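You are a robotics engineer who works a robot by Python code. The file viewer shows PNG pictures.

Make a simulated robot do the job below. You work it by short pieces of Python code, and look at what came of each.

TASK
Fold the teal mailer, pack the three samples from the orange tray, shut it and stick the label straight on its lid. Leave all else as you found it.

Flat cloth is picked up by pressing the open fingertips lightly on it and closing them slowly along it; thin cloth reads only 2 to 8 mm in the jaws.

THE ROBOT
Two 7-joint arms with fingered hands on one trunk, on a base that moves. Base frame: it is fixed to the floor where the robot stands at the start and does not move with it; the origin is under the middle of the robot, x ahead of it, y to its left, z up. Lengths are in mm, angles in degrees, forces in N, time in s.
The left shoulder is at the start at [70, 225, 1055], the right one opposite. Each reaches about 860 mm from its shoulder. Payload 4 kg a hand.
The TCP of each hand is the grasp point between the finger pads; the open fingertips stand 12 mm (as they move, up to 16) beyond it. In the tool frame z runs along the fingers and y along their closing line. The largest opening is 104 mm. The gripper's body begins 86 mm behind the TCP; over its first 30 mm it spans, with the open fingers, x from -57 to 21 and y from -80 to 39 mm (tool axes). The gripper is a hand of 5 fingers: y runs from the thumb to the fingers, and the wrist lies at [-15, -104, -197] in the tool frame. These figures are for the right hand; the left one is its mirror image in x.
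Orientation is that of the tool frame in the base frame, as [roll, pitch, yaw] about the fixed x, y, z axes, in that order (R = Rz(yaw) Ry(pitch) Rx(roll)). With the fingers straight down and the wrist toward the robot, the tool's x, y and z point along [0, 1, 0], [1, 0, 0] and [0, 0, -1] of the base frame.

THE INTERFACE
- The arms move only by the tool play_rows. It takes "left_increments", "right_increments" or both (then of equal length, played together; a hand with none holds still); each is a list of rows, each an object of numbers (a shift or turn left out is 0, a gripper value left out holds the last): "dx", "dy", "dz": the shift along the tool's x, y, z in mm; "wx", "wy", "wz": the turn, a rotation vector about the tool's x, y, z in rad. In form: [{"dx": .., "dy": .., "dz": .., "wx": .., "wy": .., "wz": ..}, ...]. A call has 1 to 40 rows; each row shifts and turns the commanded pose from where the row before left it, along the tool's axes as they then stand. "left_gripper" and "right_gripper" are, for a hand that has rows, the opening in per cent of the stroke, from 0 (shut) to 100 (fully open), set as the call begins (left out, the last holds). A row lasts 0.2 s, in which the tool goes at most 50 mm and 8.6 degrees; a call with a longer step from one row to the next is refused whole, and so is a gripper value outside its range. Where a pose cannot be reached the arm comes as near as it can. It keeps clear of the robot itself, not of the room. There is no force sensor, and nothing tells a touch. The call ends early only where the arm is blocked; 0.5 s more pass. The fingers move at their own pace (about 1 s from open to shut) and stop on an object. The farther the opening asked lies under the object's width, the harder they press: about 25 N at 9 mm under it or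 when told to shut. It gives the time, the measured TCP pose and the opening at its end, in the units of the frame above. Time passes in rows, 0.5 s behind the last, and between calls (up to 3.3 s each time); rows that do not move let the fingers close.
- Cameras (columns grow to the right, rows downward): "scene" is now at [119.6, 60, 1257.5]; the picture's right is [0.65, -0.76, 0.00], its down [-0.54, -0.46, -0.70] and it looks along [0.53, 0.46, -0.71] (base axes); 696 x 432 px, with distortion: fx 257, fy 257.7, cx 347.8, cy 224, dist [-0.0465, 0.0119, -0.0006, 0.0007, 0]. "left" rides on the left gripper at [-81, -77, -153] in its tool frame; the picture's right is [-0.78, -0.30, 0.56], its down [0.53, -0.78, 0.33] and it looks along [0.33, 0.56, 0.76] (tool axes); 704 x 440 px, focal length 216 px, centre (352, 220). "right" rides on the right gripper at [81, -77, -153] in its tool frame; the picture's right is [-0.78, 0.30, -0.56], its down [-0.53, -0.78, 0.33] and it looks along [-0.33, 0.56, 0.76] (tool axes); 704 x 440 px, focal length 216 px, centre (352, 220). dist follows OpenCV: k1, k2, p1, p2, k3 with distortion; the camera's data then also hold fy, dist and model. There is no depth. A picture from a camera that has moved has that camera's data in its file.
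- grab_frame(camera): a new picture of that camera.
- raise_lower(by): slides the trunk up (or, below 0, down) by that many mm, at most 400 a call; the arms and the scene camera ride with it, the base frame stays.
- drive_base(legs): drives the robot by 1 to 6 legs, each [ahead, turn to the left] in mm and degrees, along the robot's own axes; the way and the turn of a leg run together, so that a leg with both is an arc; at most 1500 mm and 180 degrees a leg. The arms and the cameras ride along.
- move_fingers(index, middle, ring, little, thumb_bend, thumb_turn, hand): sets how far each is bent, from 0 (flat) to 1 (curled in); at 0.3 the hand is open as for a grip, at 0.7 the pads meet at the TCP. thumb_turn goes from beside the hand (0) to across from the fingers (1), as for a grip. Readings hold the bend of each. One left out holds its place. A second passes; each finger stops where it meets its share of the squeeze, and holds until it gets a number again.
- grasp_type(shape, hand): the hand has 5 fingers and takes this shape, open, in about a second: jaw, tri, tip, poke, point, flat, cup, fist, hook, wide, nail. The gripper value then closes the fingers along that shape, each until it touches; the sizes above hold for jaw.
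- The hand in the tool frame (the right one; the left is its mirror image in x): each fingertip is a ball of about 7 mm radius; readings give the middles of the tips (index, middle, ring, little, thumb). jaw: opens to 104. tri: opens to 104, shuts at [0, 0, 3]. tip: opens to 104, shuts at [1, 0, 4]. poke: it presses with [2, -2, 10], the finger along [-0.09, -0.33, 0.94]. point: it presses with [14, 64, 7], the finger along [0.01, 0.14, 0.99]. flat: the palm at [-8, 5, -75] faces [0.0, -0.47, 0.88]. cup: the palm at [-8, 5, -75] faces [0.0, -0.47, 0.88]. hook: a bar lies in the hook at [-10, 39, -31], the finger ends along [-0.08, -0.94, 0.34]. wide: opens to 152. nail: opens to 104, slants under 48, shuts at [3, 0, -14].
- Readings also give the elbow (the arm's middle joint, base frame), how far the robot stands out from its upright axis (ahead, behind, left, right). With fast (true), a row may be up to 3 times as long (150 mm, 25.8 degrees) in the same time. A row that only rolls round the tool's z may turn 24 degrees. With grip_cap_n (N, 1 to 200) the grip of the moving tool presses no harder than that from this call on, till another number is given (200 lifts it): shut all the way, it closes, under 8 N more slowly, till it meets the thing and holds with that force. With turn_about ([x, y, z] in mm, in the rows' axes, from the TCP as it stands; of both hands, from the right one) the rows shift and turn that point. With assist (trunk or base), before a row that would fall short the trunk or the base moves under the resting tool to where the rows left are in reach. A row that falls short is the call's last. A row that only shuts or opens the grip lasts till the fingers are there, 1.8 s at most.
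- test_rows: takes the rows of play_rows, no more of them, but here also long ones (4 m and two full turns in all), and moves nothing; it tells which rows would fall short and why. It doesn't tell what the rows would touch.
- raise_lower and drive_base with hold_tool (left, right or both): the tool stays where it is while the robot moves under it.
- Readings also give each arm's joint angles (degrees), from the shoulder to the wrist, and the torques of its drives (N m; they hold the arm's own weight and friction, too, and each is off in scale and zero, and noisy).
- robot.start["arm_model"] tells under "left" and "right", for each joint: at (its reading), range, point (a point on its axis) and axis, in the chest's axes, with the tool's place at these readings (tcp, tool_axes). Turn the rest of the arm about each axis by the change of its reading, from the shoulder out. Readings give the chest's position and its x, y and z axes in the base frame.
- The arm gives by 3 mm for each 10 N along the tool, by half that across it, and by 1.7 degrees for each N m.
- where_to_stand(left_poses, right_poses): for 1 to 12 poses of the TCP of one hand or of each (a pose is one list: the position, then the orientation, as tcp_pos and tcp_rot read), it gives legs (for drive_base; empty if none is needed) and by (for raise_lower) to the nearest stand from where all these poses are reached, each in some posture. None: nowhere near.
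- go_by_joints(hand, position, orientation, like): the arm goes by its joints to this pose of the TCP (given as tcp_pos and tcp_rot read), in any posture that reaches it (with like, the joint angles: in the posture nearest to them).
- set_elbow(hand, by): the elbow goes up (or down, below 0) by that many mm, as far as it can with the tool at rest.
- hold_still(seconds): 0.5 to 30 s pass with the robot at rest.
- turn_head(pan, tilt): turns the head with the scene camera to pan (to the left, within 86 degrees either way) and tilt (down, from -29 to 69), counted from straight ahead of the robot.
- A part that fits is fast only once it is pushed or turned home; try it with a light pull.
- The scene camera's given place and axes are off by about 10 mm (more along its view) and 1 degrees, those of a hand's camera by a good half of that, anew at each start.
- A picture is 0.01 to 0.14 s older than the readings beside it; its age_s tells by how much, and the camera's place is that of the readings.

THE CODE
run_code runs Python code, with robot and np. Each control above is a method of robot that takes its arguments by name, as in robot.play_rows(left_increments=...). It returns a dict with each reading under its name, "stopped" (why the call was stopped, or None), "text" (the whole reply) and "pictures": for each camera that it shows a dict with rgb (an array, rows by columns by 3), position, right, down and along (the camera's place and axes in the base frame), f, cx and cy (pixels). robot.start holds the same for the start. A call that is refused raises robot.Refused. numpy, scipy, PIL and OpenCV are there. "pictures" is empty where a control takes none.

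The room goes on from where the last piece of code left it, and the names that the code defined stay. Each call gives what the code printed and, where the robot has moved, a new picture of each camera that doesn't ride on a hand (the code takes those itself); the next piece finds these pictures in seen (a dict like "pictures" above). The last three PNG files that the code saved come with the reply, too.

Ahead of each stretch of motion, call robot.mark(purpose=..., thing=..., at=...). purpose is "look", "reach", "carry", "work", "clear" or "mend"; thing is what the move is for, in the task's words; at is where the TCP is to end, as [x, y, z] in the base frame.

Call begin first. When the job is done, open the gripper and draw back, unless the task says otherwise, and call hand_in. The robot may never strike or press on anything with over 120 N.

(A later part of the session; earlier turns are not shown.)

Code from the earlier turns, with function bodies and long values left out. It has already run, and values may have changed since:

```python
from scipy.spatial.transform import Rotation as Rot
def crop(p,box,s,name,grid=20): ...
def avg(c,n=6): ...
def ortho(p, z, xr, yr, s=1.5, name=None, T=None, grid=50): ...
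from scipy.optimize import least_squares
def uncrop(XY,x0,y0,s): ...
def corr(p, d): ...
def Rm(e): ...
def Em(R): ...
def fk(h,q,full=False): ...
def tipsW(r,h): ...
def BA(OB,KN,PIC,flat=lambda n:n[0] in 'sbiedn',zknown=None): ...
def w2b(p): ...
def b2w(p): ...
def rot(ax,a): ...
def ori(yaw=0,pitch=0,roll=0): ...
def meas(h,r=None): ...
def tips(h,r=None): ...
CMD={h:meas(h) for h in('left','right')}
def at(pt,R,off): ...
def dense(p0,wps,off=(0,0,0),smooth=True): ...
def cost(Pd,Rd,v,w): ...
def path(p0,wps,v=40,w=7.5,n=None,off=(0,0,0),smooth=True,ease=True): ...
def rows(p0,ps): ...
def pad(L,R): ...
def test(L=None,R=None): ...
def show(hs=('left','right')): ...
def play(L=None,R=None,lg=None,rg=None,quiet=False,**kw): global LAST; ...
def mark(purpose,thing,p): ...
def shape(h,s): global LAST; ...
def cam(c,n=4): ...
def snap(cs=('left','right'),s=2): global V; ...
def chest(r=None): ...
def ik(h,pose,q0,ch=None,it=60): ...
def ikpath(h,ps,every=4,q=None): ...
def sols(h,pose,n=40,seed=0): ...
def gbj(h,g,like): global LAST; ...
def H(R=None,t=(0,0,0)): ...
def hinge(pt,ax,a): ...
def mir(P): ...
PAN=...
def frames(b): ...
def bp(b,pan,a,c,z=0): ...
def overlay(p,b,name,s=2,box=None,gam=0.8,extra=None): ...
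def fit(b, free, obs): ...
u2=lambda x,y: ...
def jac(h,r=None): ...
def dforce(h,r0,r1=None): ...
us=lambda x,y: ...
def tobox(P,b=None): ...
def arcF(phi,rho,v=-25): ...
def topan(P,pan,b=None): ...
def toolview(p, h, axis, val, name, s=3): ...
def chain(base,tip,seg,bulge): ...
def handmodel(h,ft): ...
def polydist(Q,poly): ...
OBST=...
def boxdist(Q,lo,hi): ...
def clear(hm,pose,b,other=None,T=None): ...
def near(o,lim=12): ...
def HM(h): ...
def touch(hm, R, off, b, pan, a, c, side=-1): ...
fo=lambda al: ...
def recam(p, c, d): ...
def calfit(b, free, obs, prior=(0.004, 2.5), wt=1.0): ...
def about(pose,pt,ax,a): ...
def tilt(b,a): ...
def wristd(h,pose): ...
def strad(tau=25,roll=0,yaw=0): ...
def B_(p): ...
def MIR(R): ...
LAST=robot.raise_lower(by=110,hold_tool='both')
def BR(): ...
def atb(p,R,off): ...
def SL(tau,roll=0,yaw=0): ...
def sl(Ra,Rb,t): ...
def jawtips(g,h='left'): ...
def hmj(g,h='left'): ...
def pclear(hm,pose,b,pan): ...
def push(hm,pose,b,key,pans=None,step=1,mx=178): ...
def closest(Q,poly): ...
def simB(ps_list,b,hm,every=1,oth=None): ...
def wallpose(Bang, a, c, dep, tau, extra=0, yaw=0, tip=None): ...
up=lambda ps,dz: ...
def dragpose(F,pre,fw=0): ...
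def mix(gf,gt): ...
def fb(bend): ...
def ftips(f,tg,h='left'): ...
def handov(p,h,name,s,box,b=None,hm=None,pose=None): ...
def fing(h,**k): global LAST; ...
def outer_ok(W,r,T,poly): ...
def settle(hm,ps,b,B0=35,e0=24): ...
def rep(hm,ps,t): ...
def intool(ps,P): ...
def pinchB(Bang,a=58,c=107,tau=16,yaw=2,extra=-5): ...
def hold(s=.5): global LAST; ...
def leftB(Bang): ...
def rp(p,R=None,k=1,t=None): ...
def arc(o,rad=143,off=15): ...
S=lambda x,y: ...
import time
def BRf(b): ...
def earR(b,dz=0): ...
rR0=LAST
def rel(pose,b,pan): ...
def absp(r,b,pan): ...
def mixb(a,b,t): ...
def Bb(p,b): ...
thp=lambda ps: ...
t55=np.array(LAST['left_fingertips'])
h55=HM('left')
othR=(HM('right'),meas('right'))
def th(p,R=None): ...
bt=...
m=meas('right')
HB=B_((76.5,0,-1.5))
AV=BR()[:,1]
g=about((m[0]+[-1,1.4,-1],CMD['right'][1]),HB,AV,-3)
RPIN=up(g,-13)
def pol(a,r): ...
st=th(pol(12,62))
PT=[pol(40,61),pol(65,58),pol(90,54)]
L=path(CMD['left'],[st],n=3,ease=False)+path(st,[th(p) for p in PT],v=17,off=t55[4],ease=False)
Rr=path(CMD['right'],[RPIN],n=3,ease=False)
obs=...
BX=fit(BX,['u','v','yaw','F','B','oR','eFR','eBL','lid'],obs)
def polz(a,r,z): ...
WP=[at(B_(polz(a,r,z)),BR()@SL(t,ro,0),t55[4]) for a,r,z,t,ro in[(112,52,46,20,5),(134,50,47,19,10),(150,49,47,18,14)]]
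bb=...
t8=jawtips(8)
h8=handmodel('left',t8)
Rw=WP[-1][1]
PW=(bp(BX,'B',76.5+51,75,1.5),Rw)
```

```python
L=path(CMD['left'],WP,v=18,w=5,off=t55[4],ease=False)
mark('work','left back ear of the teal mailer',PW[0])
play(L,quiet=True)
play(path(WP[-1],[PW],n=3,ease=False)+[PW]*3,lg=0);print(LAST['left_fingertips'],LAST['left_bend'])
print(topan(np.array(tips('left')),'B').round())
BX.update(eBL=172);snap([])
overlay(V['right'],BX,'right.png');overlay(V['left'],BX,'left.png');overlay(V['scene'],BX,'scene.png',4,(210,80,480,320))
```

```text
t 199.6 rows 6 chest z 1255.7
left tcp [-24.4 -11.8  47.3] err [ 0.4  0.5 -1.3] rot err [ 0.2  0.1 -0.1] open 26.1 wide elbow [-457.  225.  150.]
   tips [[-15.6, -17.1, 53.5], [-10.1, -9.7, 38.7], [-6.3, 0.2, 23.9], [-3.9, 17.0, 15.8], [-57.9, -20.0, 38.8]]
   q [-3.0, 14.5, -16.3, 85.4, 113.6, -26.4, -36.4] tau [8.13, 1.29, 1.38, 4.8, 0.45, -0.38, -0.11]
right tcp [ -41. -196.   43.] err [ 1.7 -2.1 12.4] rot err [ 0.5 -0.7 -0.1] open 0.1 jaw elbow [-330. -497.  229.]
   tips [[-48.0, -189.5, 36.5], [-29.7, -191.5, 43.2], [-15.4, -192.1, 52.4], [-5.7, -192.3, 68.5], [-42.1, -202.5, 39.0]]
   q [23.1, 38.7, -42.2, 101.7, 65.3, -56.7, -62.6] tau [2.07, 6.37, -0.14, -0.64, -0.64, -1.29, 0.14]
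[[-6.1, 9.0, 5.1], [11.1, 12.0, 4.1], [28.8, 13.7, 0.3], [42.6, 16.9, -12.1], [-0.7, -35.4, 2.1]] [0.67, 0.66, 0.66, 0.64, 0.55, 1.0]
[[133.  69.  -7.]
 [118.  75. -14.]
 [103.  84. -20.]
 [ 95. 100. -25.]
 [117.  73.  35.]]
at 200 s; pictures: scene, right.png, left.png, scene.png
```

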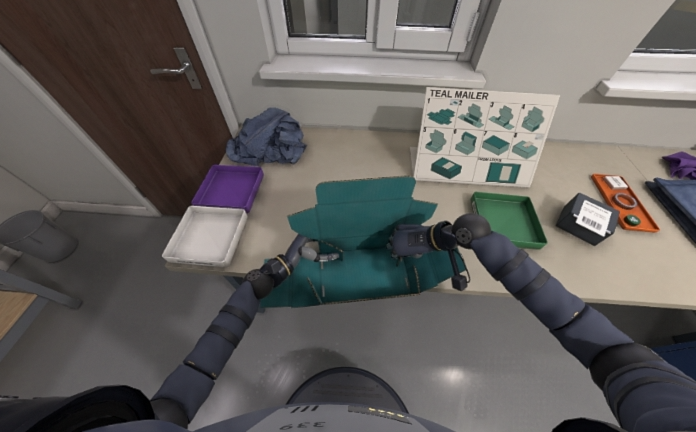

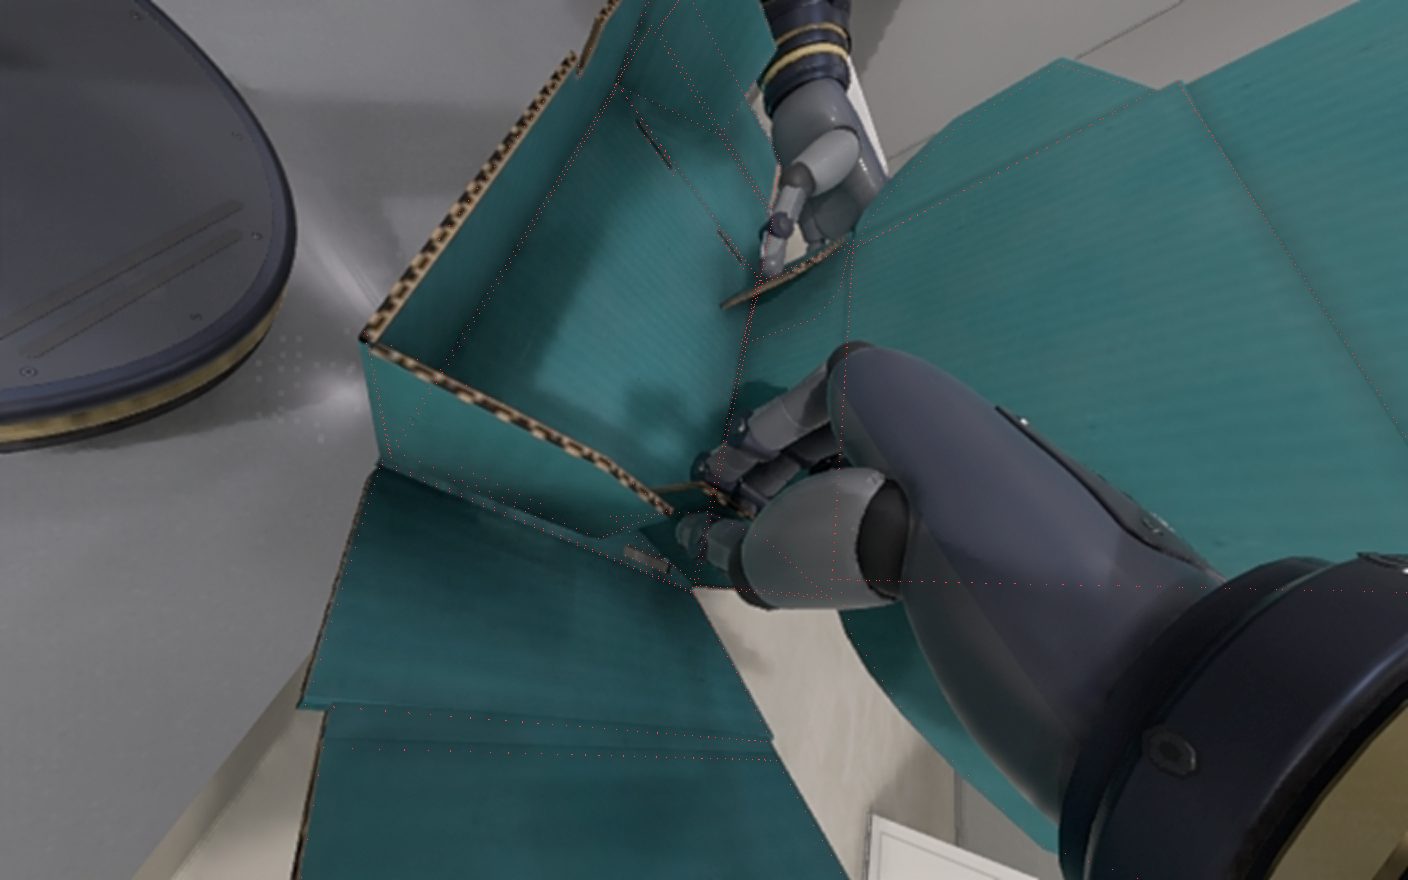

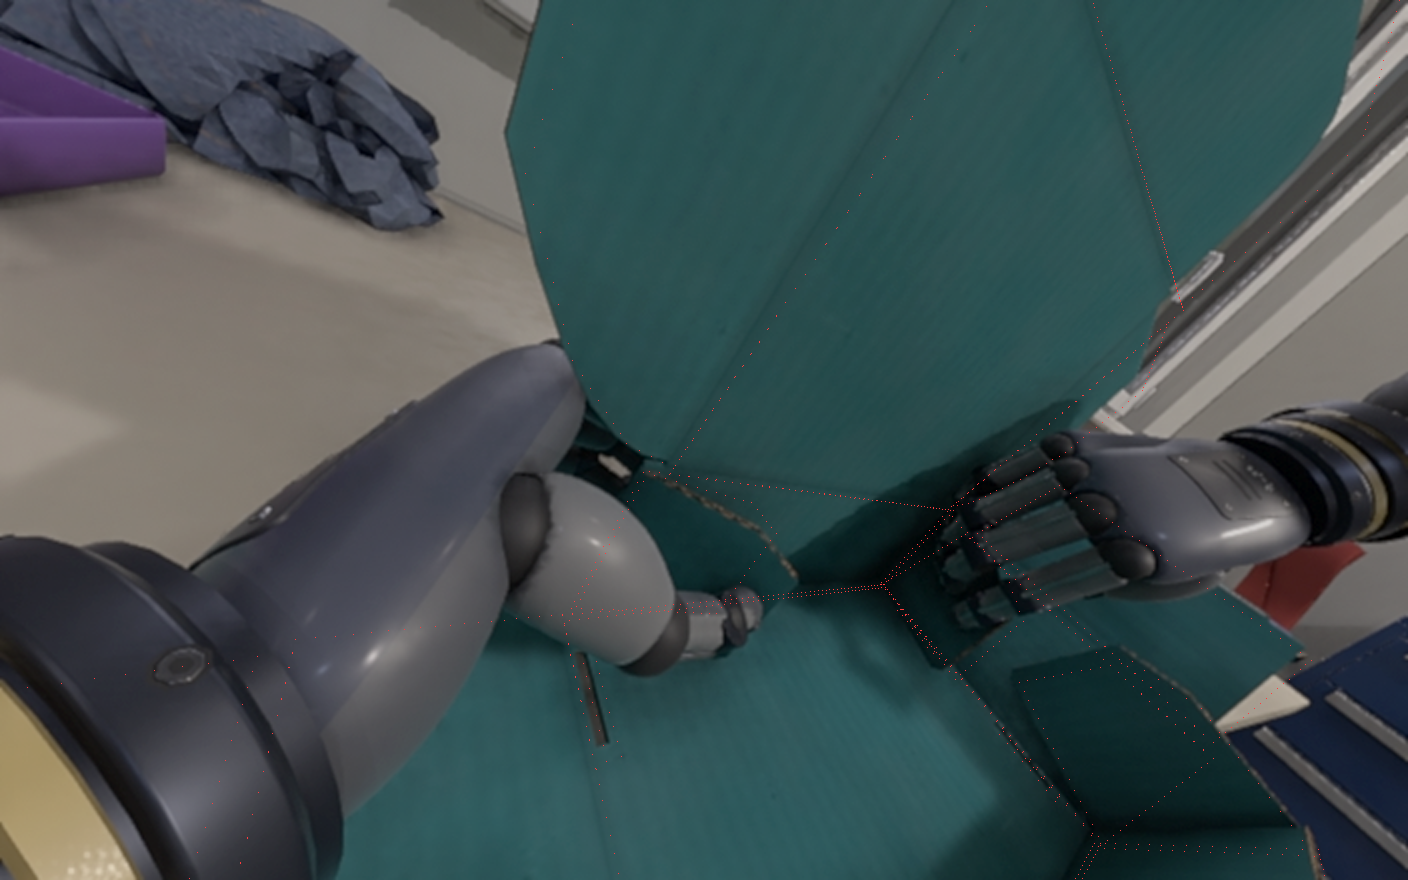

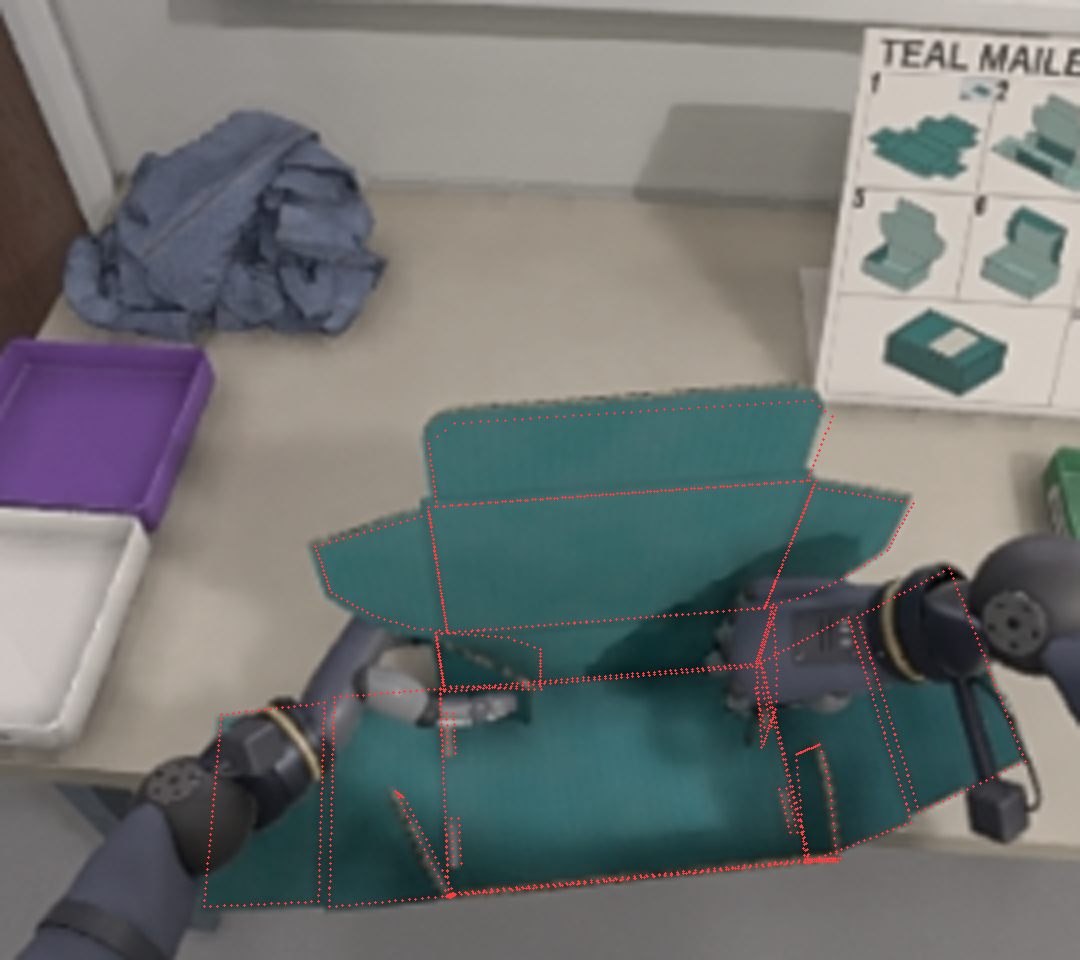

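```python
BX.update(eBL=148,B=90,lid=2)
RY=BR()@ori(90);tR=jawtips(50,'right');hmR=handmodel('right',tR)
rL0=LAST
LPIN=(CMD['left'][0]+BR()@[2,0,-9],CMD['left'][1])
c=CMD['right'];m=meas('right')
U1=(c[0]+[0,0,12],c[1]);U2=(m[0]-c[1][:,2]*40,c[1])
A2=rp((5,-150,135),sl(c[1],RY,.5));A3=rp((0,-205,143));A4=rp((0,-256,134));A5=rp((0,-262,104))
Rr=[U1]+path(U1,[U2,A2,A3,A4],v=42,ease=False)+[A5]
othL=(HM('left'),meas('left'))
for ps in Rr: print(tobox(ps[0]+ps[1]@tR[1]).round(),near(clear(hmR,ps,dict(BX,eBR=90),othL),10))
test(None,Rr)
mark('work','back wall of the teal mailer',LPIN[0])
play(path(CMD['left'],[LPIN],n=2),None);dforce('left',rL0);print(LAST['left_fingertips'])
```

```text
[ 42. -69.  43.] {'B': (2.4, 'littleT'), 'lid': (2.9, 'littleT'), 'eBR': (8.3, 'thumbT')}
[ 32. -70.  78.] {}
[ 22. -88. 106.] {}
[  13. -118.  123.] {}
[   5. -150.  135.] {}
[   1. -185.  142.] {}
[  -0. -221.  142.] {}
[   0. -256.  134.] {}
[  -0. -262.  104.] {}
9 rows: every row is in reach
right fingertips at the last pose, as now bent (base frame): [[639.0, -13.0, 889.0], [658.0, -6.0, 890.0], [673.0, 0.0, 893.0], [686.0, 7.0, 906.0], [651.0, -21.0, 890.0]]
t 200.5 rows 2 chest z 1255.8
left tcp [-22.4  -9.8  39.5] err [ 0.5  2.2 -0.1] rot err [-0.   0.1 -0. ] open 7.0 wide elbow [-455.  217.  148.]
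   tips [[-19.7, -14.8, 45.0], [-19.3, -7.1, 29.6], [-17.6, -0.6, 14.1], [-15.8, 16.2, 3.8], [-39.1, -14.3, 35.4]]
   q [-2.6, 13.0, -15.0, 83.0, 114.6, -28.1, -38.8] tau [5.78, 2.33, 0.81, 3.69, -0.17, -0.41, -0.3]
right tcp [ -41.2 -196.    43. ] err [ 1.4 -2.2 12.4] rot err [ 0.5 -0.7 -0. ] open 0.1 jaw elbow [-330. -497.  229.]
   tips [[-48.2, -189.5, 36.5], [-29.9, -191.5, 43.2], [-15.7, -192.1, 52.4], [-5.9, -192.3, 68.5], [-42.3, -202.5, 39.0]]
   q [23.1, 38.7, -42.3, 101.6, 65.3, -56.7, -62.7] tau [2.38, 5.92, -0.36, -1.27, -0.55, -1.37, 0.1]
left dF on hand [ 2.4 -0.8  3. ] dtau [-2.35  1.04 -0.57 -1.11 -0.62 -0.03 -0.19]
[[-6.3, 3.0, 3.6], [10.6, 1.0, 1.2], [27.5, 0.0, 0.2], [43.0, 2.1, -11.8], [-0.6, -17.7, 1.3]]
at 200 s; pictures: scene
```

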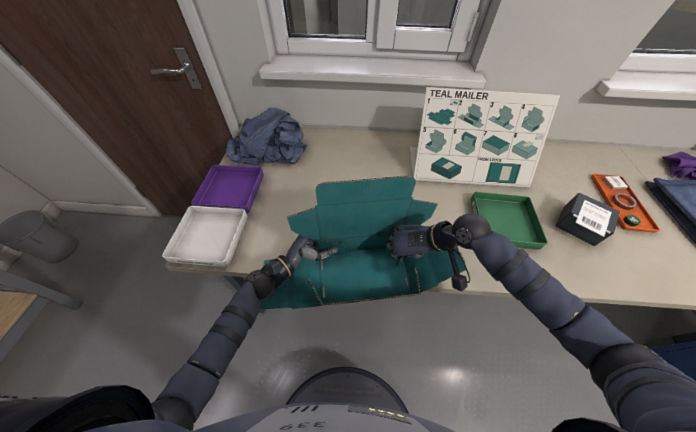

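```python
hold();show(['left']);print(LAST['left_fingertips'],LAST['left_bend']);dforce('left',rL0)
print(topan(np.array(tips('left')),'B').round())
BX['eBL']=172;snap([])
overlay(V['right'],BX,'right.png');overlay(V['left'],BX,'left.png')
```

```text
left tcp [-20.1  -9.7  39.5] err [ 2.8  2.3 -0.1] rot err [-0.1 -0.   0.1] open 0.0 wide elbow [-455.  221.  144.]
   tips [[-19.3, -15.7, 44.6], [-18.6, -7.3, 27.1], [-15.3, -0.4, 14.1], [-13.6, 16.4, 3.8], [-38.4, -15.3, 35.3]]
   q [-2.5, 13.1, -15.1, 83.0, 114.5, -28.0, -38.6] tau [4.59, 2.41, -0.04, 3.12, -0.4, -1.01, -0.41]
[[-6.6, 1.0, 4.2], [12.5, -1.1, 1.9], [27.5, 0.0, 0.2], [43.0, 2.1, -11.8], [-1.2, -19.4, 2.0]] [0.7, 0.72, 0.72, 0.72, 0.59, 1.0]
left dF on hand [ 5.4 -0.4  3.6] dtau [-3.54  1.12 -1.42 -1.68 -0.85 -0.63 -0.3 ]
[[124.  71.  -5.]
 [106.  79.  -7.]
 [ 93.  85. -11.]
 [ 83. 101. -16.]
 [114.  74.  14.]]
at 201 s; pictures: scene, right.png, left.png
```

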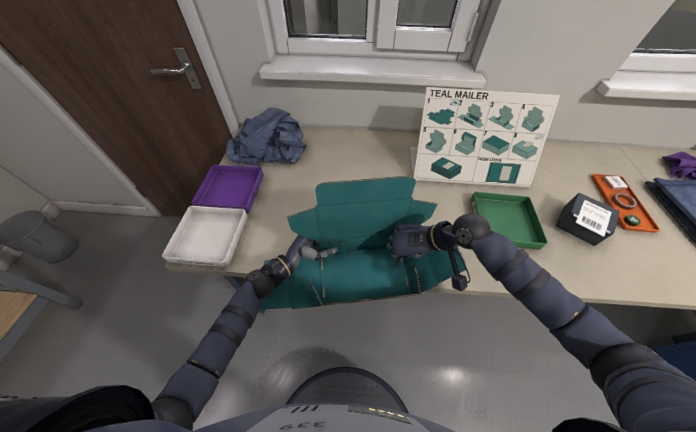

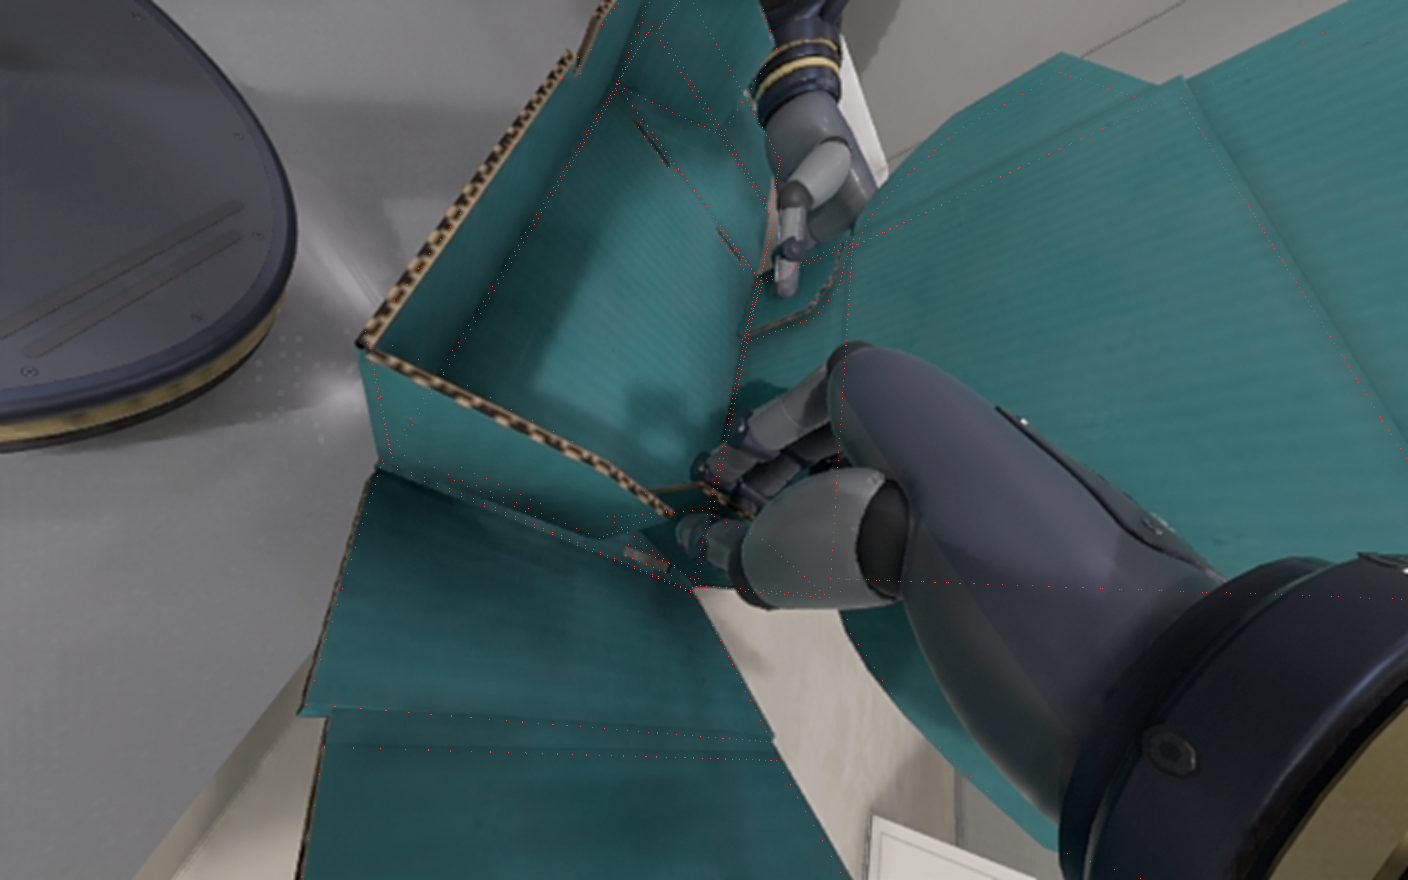

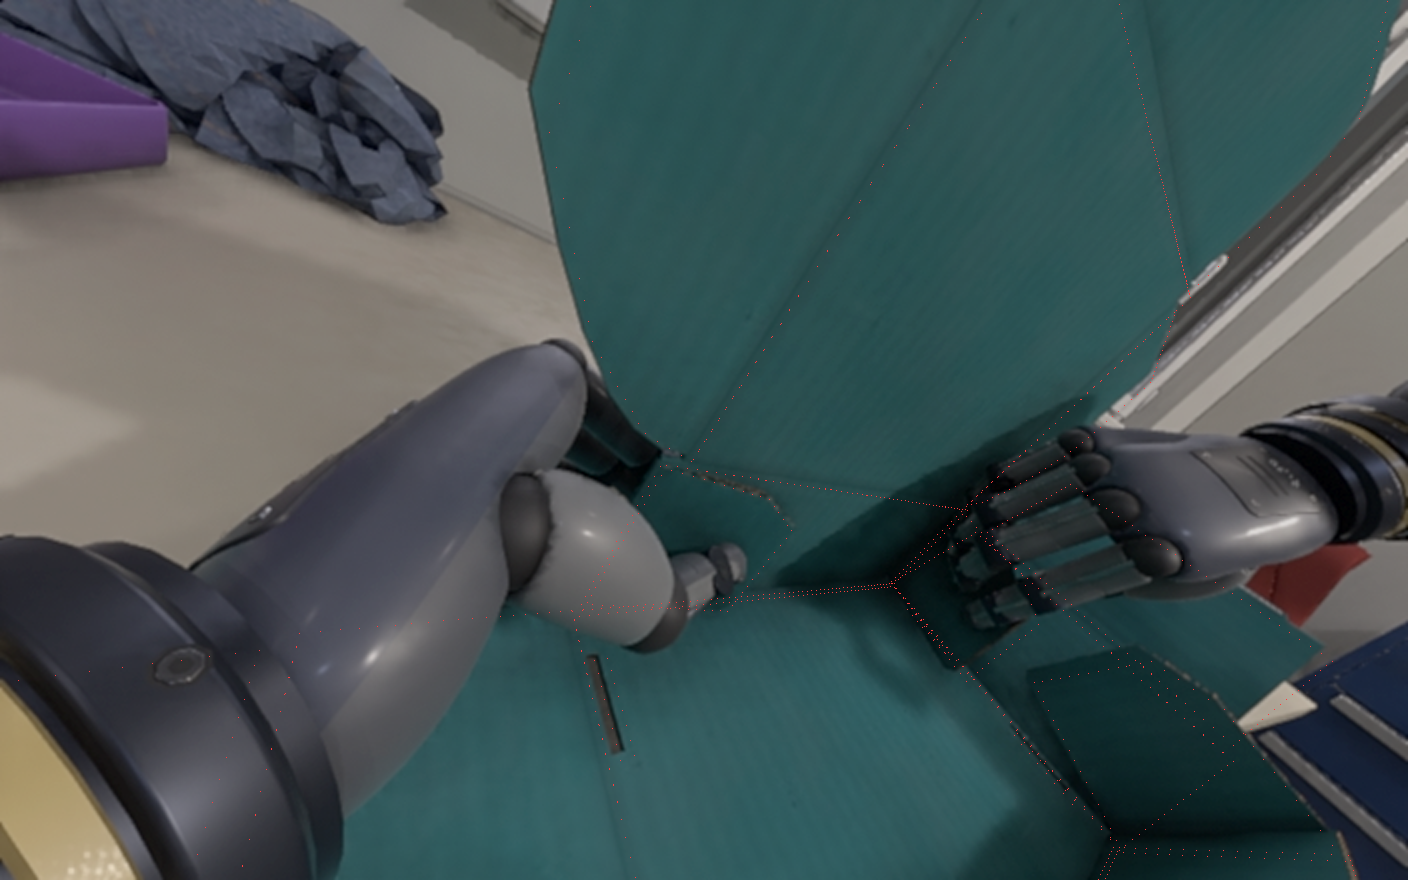

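```python
hmc=HM('left');C,r,nm=hmc;m=meas('left')
def lows(ps): 
    W=ps[0]+C@ps[1].T;z=W[:,2]-r;return {k:round(float(min(z[[n.startswith(k) for n in nm]])),1) for k in('palm','little','ring','wrist')}
thp_=m[0]+m[1]@[0,-9,3]
g=about(CMD['left'],thp_,BR()[:,0],6)
print(lows(m),lows(g),near(clear(hmc,g,BX),10))
LPIN=(g[0]+BR()@[4,1,-11],g[1])
rL0=LAST
play(path(CMD['left'],[LPIN],n=3),None);dforce('left',rL0);print(LAST['left_fingertips']);print(topan(np.array(tips('left')),'B').round())
```

```text
{'palm': 13.2, 'little': -3.2, 'ring': 7.1, 'wrist': 20.4} {'palm': 23.6, 'little': -0.2, 'ring': 8.2, 'wrist': 38.0} {'base': (6.1, 'littleT'), 'B': (-8.5, 'indexT'), 'lid': (4.5, 'index1'), 'eBL': (-1.7, 'indexT'), 'dL': (4.2, 'palm'), 'table': (3.3, 'littleT')}
t 202.0 rows 3 chest z 1254.8
left tcp [-20.   -9.4  34.7] err [-1.   1.3  6. ] rot err [-0.5 -0.3 -0.4] open 1.3 wide elbow [-451.  238.  152.]
   tips [[-19.2, -15.8, 39.2], [-19.7, -7.2, 23.7], [-15.5, 2.2, 10.2], [-13.7, 19.9, 1.6], [-36.2, -15.8, 34.4]]
   q [-1.2, 17.2, -19.9, 85.2, 108.8, -22.7, -32.6] tau [3.0, 3.22, 0.95, -0.5, -1.31, 1.31, -0.96]
right tcp [ -41.4 -196.1   43. ] err [ 1.3 -2.2 12.4] rot err [ 0.3 -1.  -0.1] open 0.1 jaw elbow [-326. -495.  231.]
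   tips [[-48.3, -189.6, 36.4], [-30.0, -191.6, 43.3], [-15.8, -192.2, 52.5], [-6.2, -192.3, 68.7], [-42.4, -202.6, 39.0]]
   q [23.1, 38.6, -42.3, 101.4, 65.3, -56.6, -62.8] tau [1.91, 6.18, -0.57, 0.42, -0.27, -1.63, 0.28]
left dF on hand [-10.5   0.9  11.1] dtau [-1.59  0.81  0.99 -3.62 -0.91  2.32 -0.55]
[[-6.6, 1.0, 4.2], [10.8, -2.1, 2.4], [27.5, 0.0, 0.2], [43.0, 2.1, -11.8], [-5.1, -16.5, 2.1]]
[[118.  71.  -5.]
 [103.  79.  -6.]
 [ 89.  88. -12.]
 [ 81. 105. -16.]
 [113.  74.  12.]]
at 202 s; pictures: scene
```

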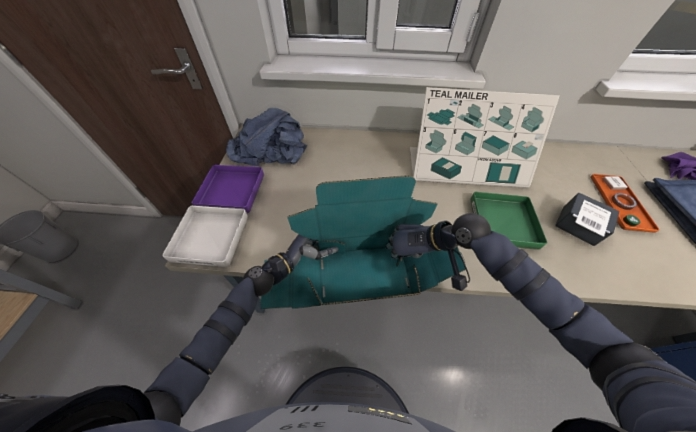

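```python
BX.update(B=91,lid=1,eBL=86)
RfL=BR()@rot('y',-18)@ori(-90)
t25=jawtips(25);h25=handmodel('left',t25);t45=jawtips(45);h45=handmodel('left',t45)
GL=(bp(dict(BX,eBL=88),'eBL',76.5+45,170,-1.5),RfL);print(tobox(GL[0]).round(),RfL.round(2))
c=CMD['left'];m=meas('left')
k0=(m[0]+BR()@[-8,6,8],c[1]);k1=(B_((66,135,56)),sl(c[1],RfL,.08));k2=(B_((45,165,82)),sl(c[1],RfL,.42));k3=(B_((20,140,104)),sl(c[1],RfL,.8));k4=(GL[0]-RfL[:,2]*40,RfL)
L=[k0]+path(k0,[k1,k2,k3,k4],v=32,w=8.2)
for i,ps in enumerate(L): print(i,tobox(ps[0]).round(),near(clear(h45,ps,BX,othR),12))
print(near(clear(h45,GL,BX,othR),15))
ikpath('left',L,3);test(L+[GL])
```

```text
[ 23. 119.  43.] [[ 0.94  0.18  0.3 ]
 [ 0.17 -0.98  0.05]
 [ 0.31  0.   -0.95]]
0 [72. 83. 44.] {'eBL': (-11.0, 'thumb2'), 'dL': (5.9, 'palm')}
1 [ 71. 102.  47.] {'eBL': (-10.4, 'thumb2')}
2 [ 67. 132.  55.] {'B': (10.9, 'indexT'), 'eBL': (4.6, 'thumbT')}
3 [ 62. 145.  62.] {'B': (10.2, 'indexT'), 'eBL': (10.4, 'indexT'), 'dL': (7.1, 'indexT')}
4 [ 57. 153.  68.] {'dL': (0.7, 'indexT')}
5 [ 52. 160.  73.] {'dL': (-5.2, 'index3')}
6 [ 48. 164.  79.] {'dL': (-10.1, 'index1')}
7 [ 43. 165.  84.] {'dL': (-5.2, 'middle3')}
8 [ 38. 163.  89.] {'dL': (-10.7, 'middle1')}
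9 [ 33. 158.  95.] {'dL': (-9.6, 'ring1')}
10 [ 28. 152. 100.] {'lid': (11.0, 'ring2'), 'dL': (-9.7, 'ring1')}
11 [ 23. 145. 103.] {'lid': (3.4, 'ring1'), 'dL': (-10.3, 'little1')}
12 [ 19. 138. 104.] {'lid': (1.6, 'little2'), 'dL': (-1.1, 'little1')}
13 [ 15. 131.  97.] {'lid': (8.0, 'little2'), 'dL': (8.3, 'littleT')}
14 [ 12. 122.  86.] {}
15 [ 10. 119.  81.] {}
{'B': (8.3, 'littleT'), 'lid': (8.9, 'littleT')}
0 [ -3.  19. -20.  89. 105. -21. -28.] 0.0 elbow [-462.  250.  155.]
3 [ -5.  28. -14.  95. 101. -32. -30.] 0.0 elbow [-471.  297.  174.]
6 [ -2.  36. -16. 102.  91. -39. -33.] 0.0 elbow [-456.  337.  198.]
9 [  4.  42. -23. 110.  77. -46. -32.] 0.0 elbow [-429.  362.  220.]
12 [ 14.  42. -33. 118.  61. -55. -31.] 0.0 elbow [-390.  362.  228.]
15 [ 20.  39. -44. 118.  47. -61. -35.] 0.0 elbow [-362.  345.  223.]
17 rows: every row is in reach
left fingertips at the last pose, as now bent (base frame): [[488.0, 369.0, 821.0], [501.0, 378.0, 827.0], [516.0, 383.0, 835.0], [526.0, 386.0, 851.0], [480.0, 384.0, 823.0]]
at 202 s; pictures: scene
```

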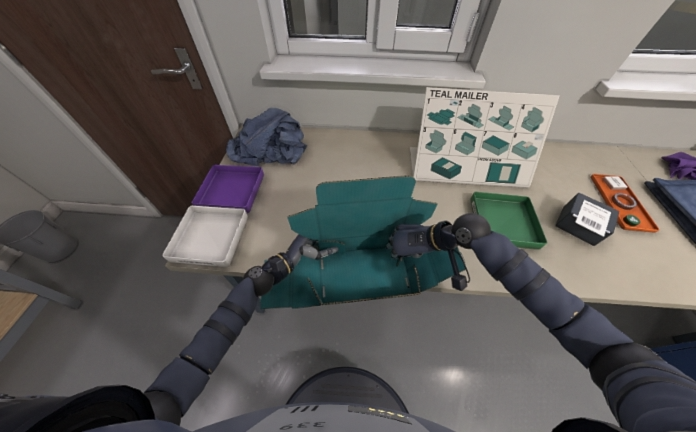

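```python
k1=(B_((66,138,52)),sl(c[1],RfL,.04));k2=(B_((32,156,66)),sl(c[1],RfL,.22));k3=(B_((2,148,102)),sl(c[1],RfL,.62));k3b=(B_((2,126,102)),sl(c[1],RfL,.9));k4=(GL[0]-RfL[:,2]*38,RfL)
L=[k0]+path(k0,[k1,k2,k3,k3b,k4],v=32,w=8.2)
t38=jawtips(38);h38=handmodel('left',t38)
for i,ps in enumerate(L): print(i,tobox(ps[0]).round(),near(clear(h38,ps,BX,othR),12))
test(L+[GL])
```

```text
0 [72. 83. 44.] {'eBL': (-11.1, 'thumb2'), 'dL': (5.9, 'palm')}
1 [ 72. 101.  46.] {'eBL': (-9.7, 'thumb2')}
2 [ 69. 132.  50.] {'B': (10.7, 'indexT'), 'eBL': (2.5, 'thumbT')}
3 [ 56. 146.  56.] {'B': (10.4, 'indexT'), 'eBL': (10.4, 'indexT'), 'dL': (9.5, 'index3')}
4 [ 40. 153.  62.] {'dL': (3.5, 'index2')}
5 [ 30. 156.  68.] {'dL': (4.3, 'index1')}
6 [ 22. 157.  76.] {'dL': (-4.5, 'middle1')}
7 [ 15. 156.  84.] {'dL': (-5.8, 'ring1')}
8 [  9. 154.  93.] {'dL': (-2.1, 'little1')}
9 [  4. 152.  99.] {'dL': (-0.9, 'little1')}
10 [  2. 149. 102.] {'dL': (3.5, 'little1')}
11 [  2. 144. 102.] {'dL': (7.5, 'little1')}
12 [  1. 138. 102.] {}
13 [  1. 132. 102.] {}
14 [  2. 126. 102.] {}
15 [  8. 121.  88.] {}
16 [ 11. 119.  79.] {}
18 rows: every row is in reach
left fingertips at the last pose, as now bent (base frame): [[488.0, 369.0, 821.0], [501.0, 378.0, 827.0], [516.0, 384.0, 835.0], [526.0, 387.0, 851.0], [480.0, 384.0, 823.0]]
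at 202 s; pictures: scene
```

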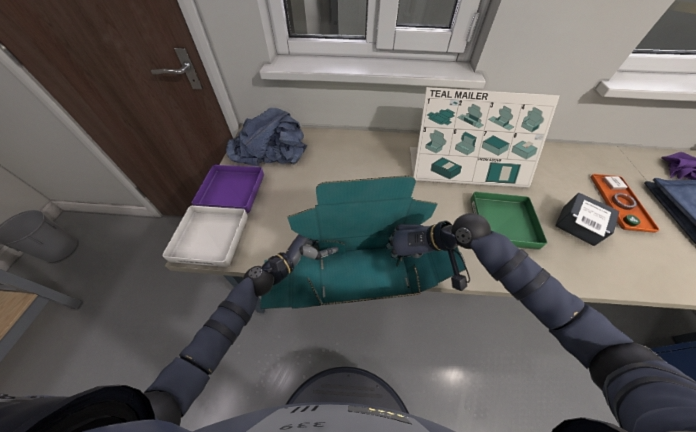

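```python
from scipy.optimize import minimize
def fastclear(hm,ps,T,pans,obst=('table',),other=None):
    C,r,nm=hm;W=ps[0]+C@ps[1].T;d=[]
    for k in pans: d.append((polydist((W-T[k][:3,3])@T[k][:3,:3],PAN[k][3])-r).min())
    for k in obst: d.append((boxdist(W,*OBST[k])-r).min())
    if other is not None: d.append((np.linalg.norm(W[::2,None]-other[0],axis=2)-r[::2,None]-other[1]).min())
    return np.array(d)
def optpath(p0,wps,p1,hm,b,pans,obst=('table',),lim=10,n=14,skip=(0,0),it=25,other=None,pre=()):
    T=frames(b)
    def mk(x):
        x=x.reshape(-1,6);return [(w[0]+d[:3],Rot.from_rotvec(np.radians(d[3:]/3)).as_matrix()@w[1]) for w,d in zip(wps,x)]
    def res(x):
        W_=mk(x);ps=path(p0,W_+[p1],n=n,ease=False,v=32,w=8.2);ps=ps[skip[0]:n-skip[1]]
        return np.r_[np.concatenate([np.maximum(0,lim-fastclear(hm,q,T,pans,obst,other)) for q in ps]),x*.05]
    s=least_squares(res,np.zeros(6*len(wps)),diff_step=None,x_scale=10,max_nfev=it,jac=lambda x:np.stack([(res(x+e*.5)-res(x))/.5 for e in np.eye(len(x))],1))
    print('cost',round(s.cost,1),s.x.round());return mk(s.x)
t0=time.time()
k2=(B_((20,158,62)),sl(c[1],RfL,.2));k3=(B_((-12,150,106)),sl(c[1],RfL,.58));k3b=(B_((-2,126,102)),sl(c[1],RfL,.9))
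Wp=optpath(k1,[k2,k3,k3b],k4,h38,BX,['dL','lid','eFL','eBL','B'],lim=10,n=12,skip=(0,1),it=8);print(time.time()-t0)
L=[k0]+path(k0,[k1]+Wp+[k4],v=32,w=8.2)
for i,ps in enumerate(L): print(i,tobox(ps[0]).round(),near(clear(h38,ps,BX,othR),12))
test(L+[GL])
```

```text
cost 0.0 [-1.  0.  0.  0. -0.  0. -3.  0. -1. -0. -0.  0.  0. -0. -0. -0.  0.  0.]
4.5836687088012695
0 [72. 83. 44.] {'eBL': (-11.1, 'thumb2'), 'dL': (5.9, 'palm')}
1 [ 73. 101.  46.] {'eBL': (-9.8, 'thumb2')}
2 [ 69. 132.  50.] {'B': (11.1, 'indexT'), 'eBL': (2.4, 'thumbT')}
3 [ 52. 147.  55.] {'B': (11.4, 'indexT'), 'eBL': (11.2, 'indexT'), 'dL': (9.7, 'index3')}
4 [ 26. 156.  60.] {}
5 [ 14. 159.  66.] {}
6 [  4. 159.  76.] {}
7 [ -4. 158.  87.] {'dL': (10.9, 'ring1')}
8 [-10. 156.  97.] {}
9 [-13. 153. 104.] {}
10 [-15. 149. 105.] {}
11 [-13. 144. 105.] {}
12 [-11. 138. 105.] {}
13 [ -7. 132. 104.] {}
14 [ -2. 126. 102.] {}
15 [  7. 121.  88.] {}
16 [ 11. 119.  79.] {}
18 rows: every row is in reach
left fingertips at the last pose, as now bent (base frame): [[488.0, 369.0, 820.0], [501.0, 378.0, 827.0], [516.0, 383.0, 835.0], [526.0, 386.0, 851.0], [480.0, 384.0, 822.0]]
at 202 s; pictures: scene
```

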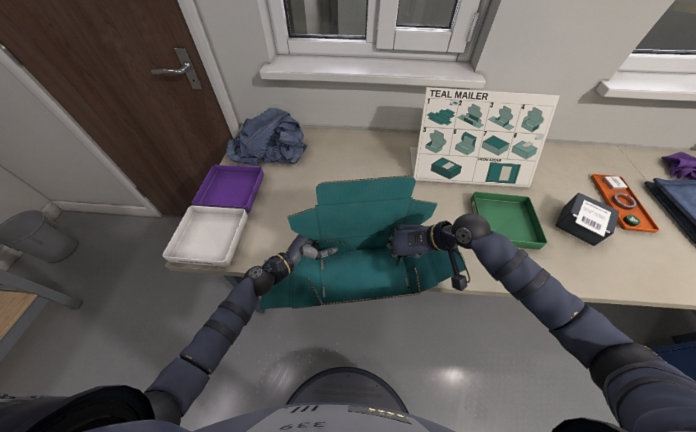

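```python
k00=(m[0]+[-1,0,1],c[1]);k0=(m[0]+BR()@[-3,8,9],c[1])
L=[k00]+path(k00,[k0,k1]+Wp+[k4],v=32,w=8.2)
mark('reach','left back ear of the teal mailer',GL[0])
play(L,lg=26);print(topan(np.array(tips('left')),'eBL').round())
snap([])
overlay(V['right'],BX,'right.png');overlay(V['left'],BX,'left.png');overlay(V['scene'],BX,'scene.png',4,(210,80,480,320))
```

```text
t 205.7 rows 17 chest z 1256.0
left tcp [-94.8  19.7  75.2] err [ 0.5  0.1 -2.5] rot err [-0.1 -0.2 -0.1] open 40.2 wide elbow [-353.  352.  232.]
   tips [[-94.9, -7.8, 69.6], [-78.5, -5.0, 74.8], [-64.6, -1.8, 83.7], [-53.9, -2.1, 101.2], [-98.3, 47.4, 72.4]]
   q [21.8, 40.5, -47.4, 117.8, 47.5, -58.7, -34.2] tau [9.83, 4.81, 4.18, 3.54, 0.13, 1.24, 0.04]
right tcp [ -41.4 -195.8   42.8] err [ 1.3 -1.9 12.2] rot err [ 0.3 -0.7 -0.1] open 0.1 jaw elbow [-326. -495.  231.]
   tips [[-48.4, -189.3, 36.2], [-30.0, -191.3, 43.0], [-15.8, -191.8, 52.2], [-6.1, -192.0, 68.3], [-42.4, -202.3, 38.8]]
   q [23.1, 38.7, -42.3, 101.7, 65.4, -56.8, -62.6] tau [2.37, 6.58, 0.43, -1.09, -0.68, -1.1, 0.18]
[[150. 184.  28.]
 [155. 167.  27.]
 [163. 153.  26.]
 [181. 142.  27.]
 [153. 181. -27.]]
at 206 s; pictures: scene, right.png, left.png, scene.png
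```

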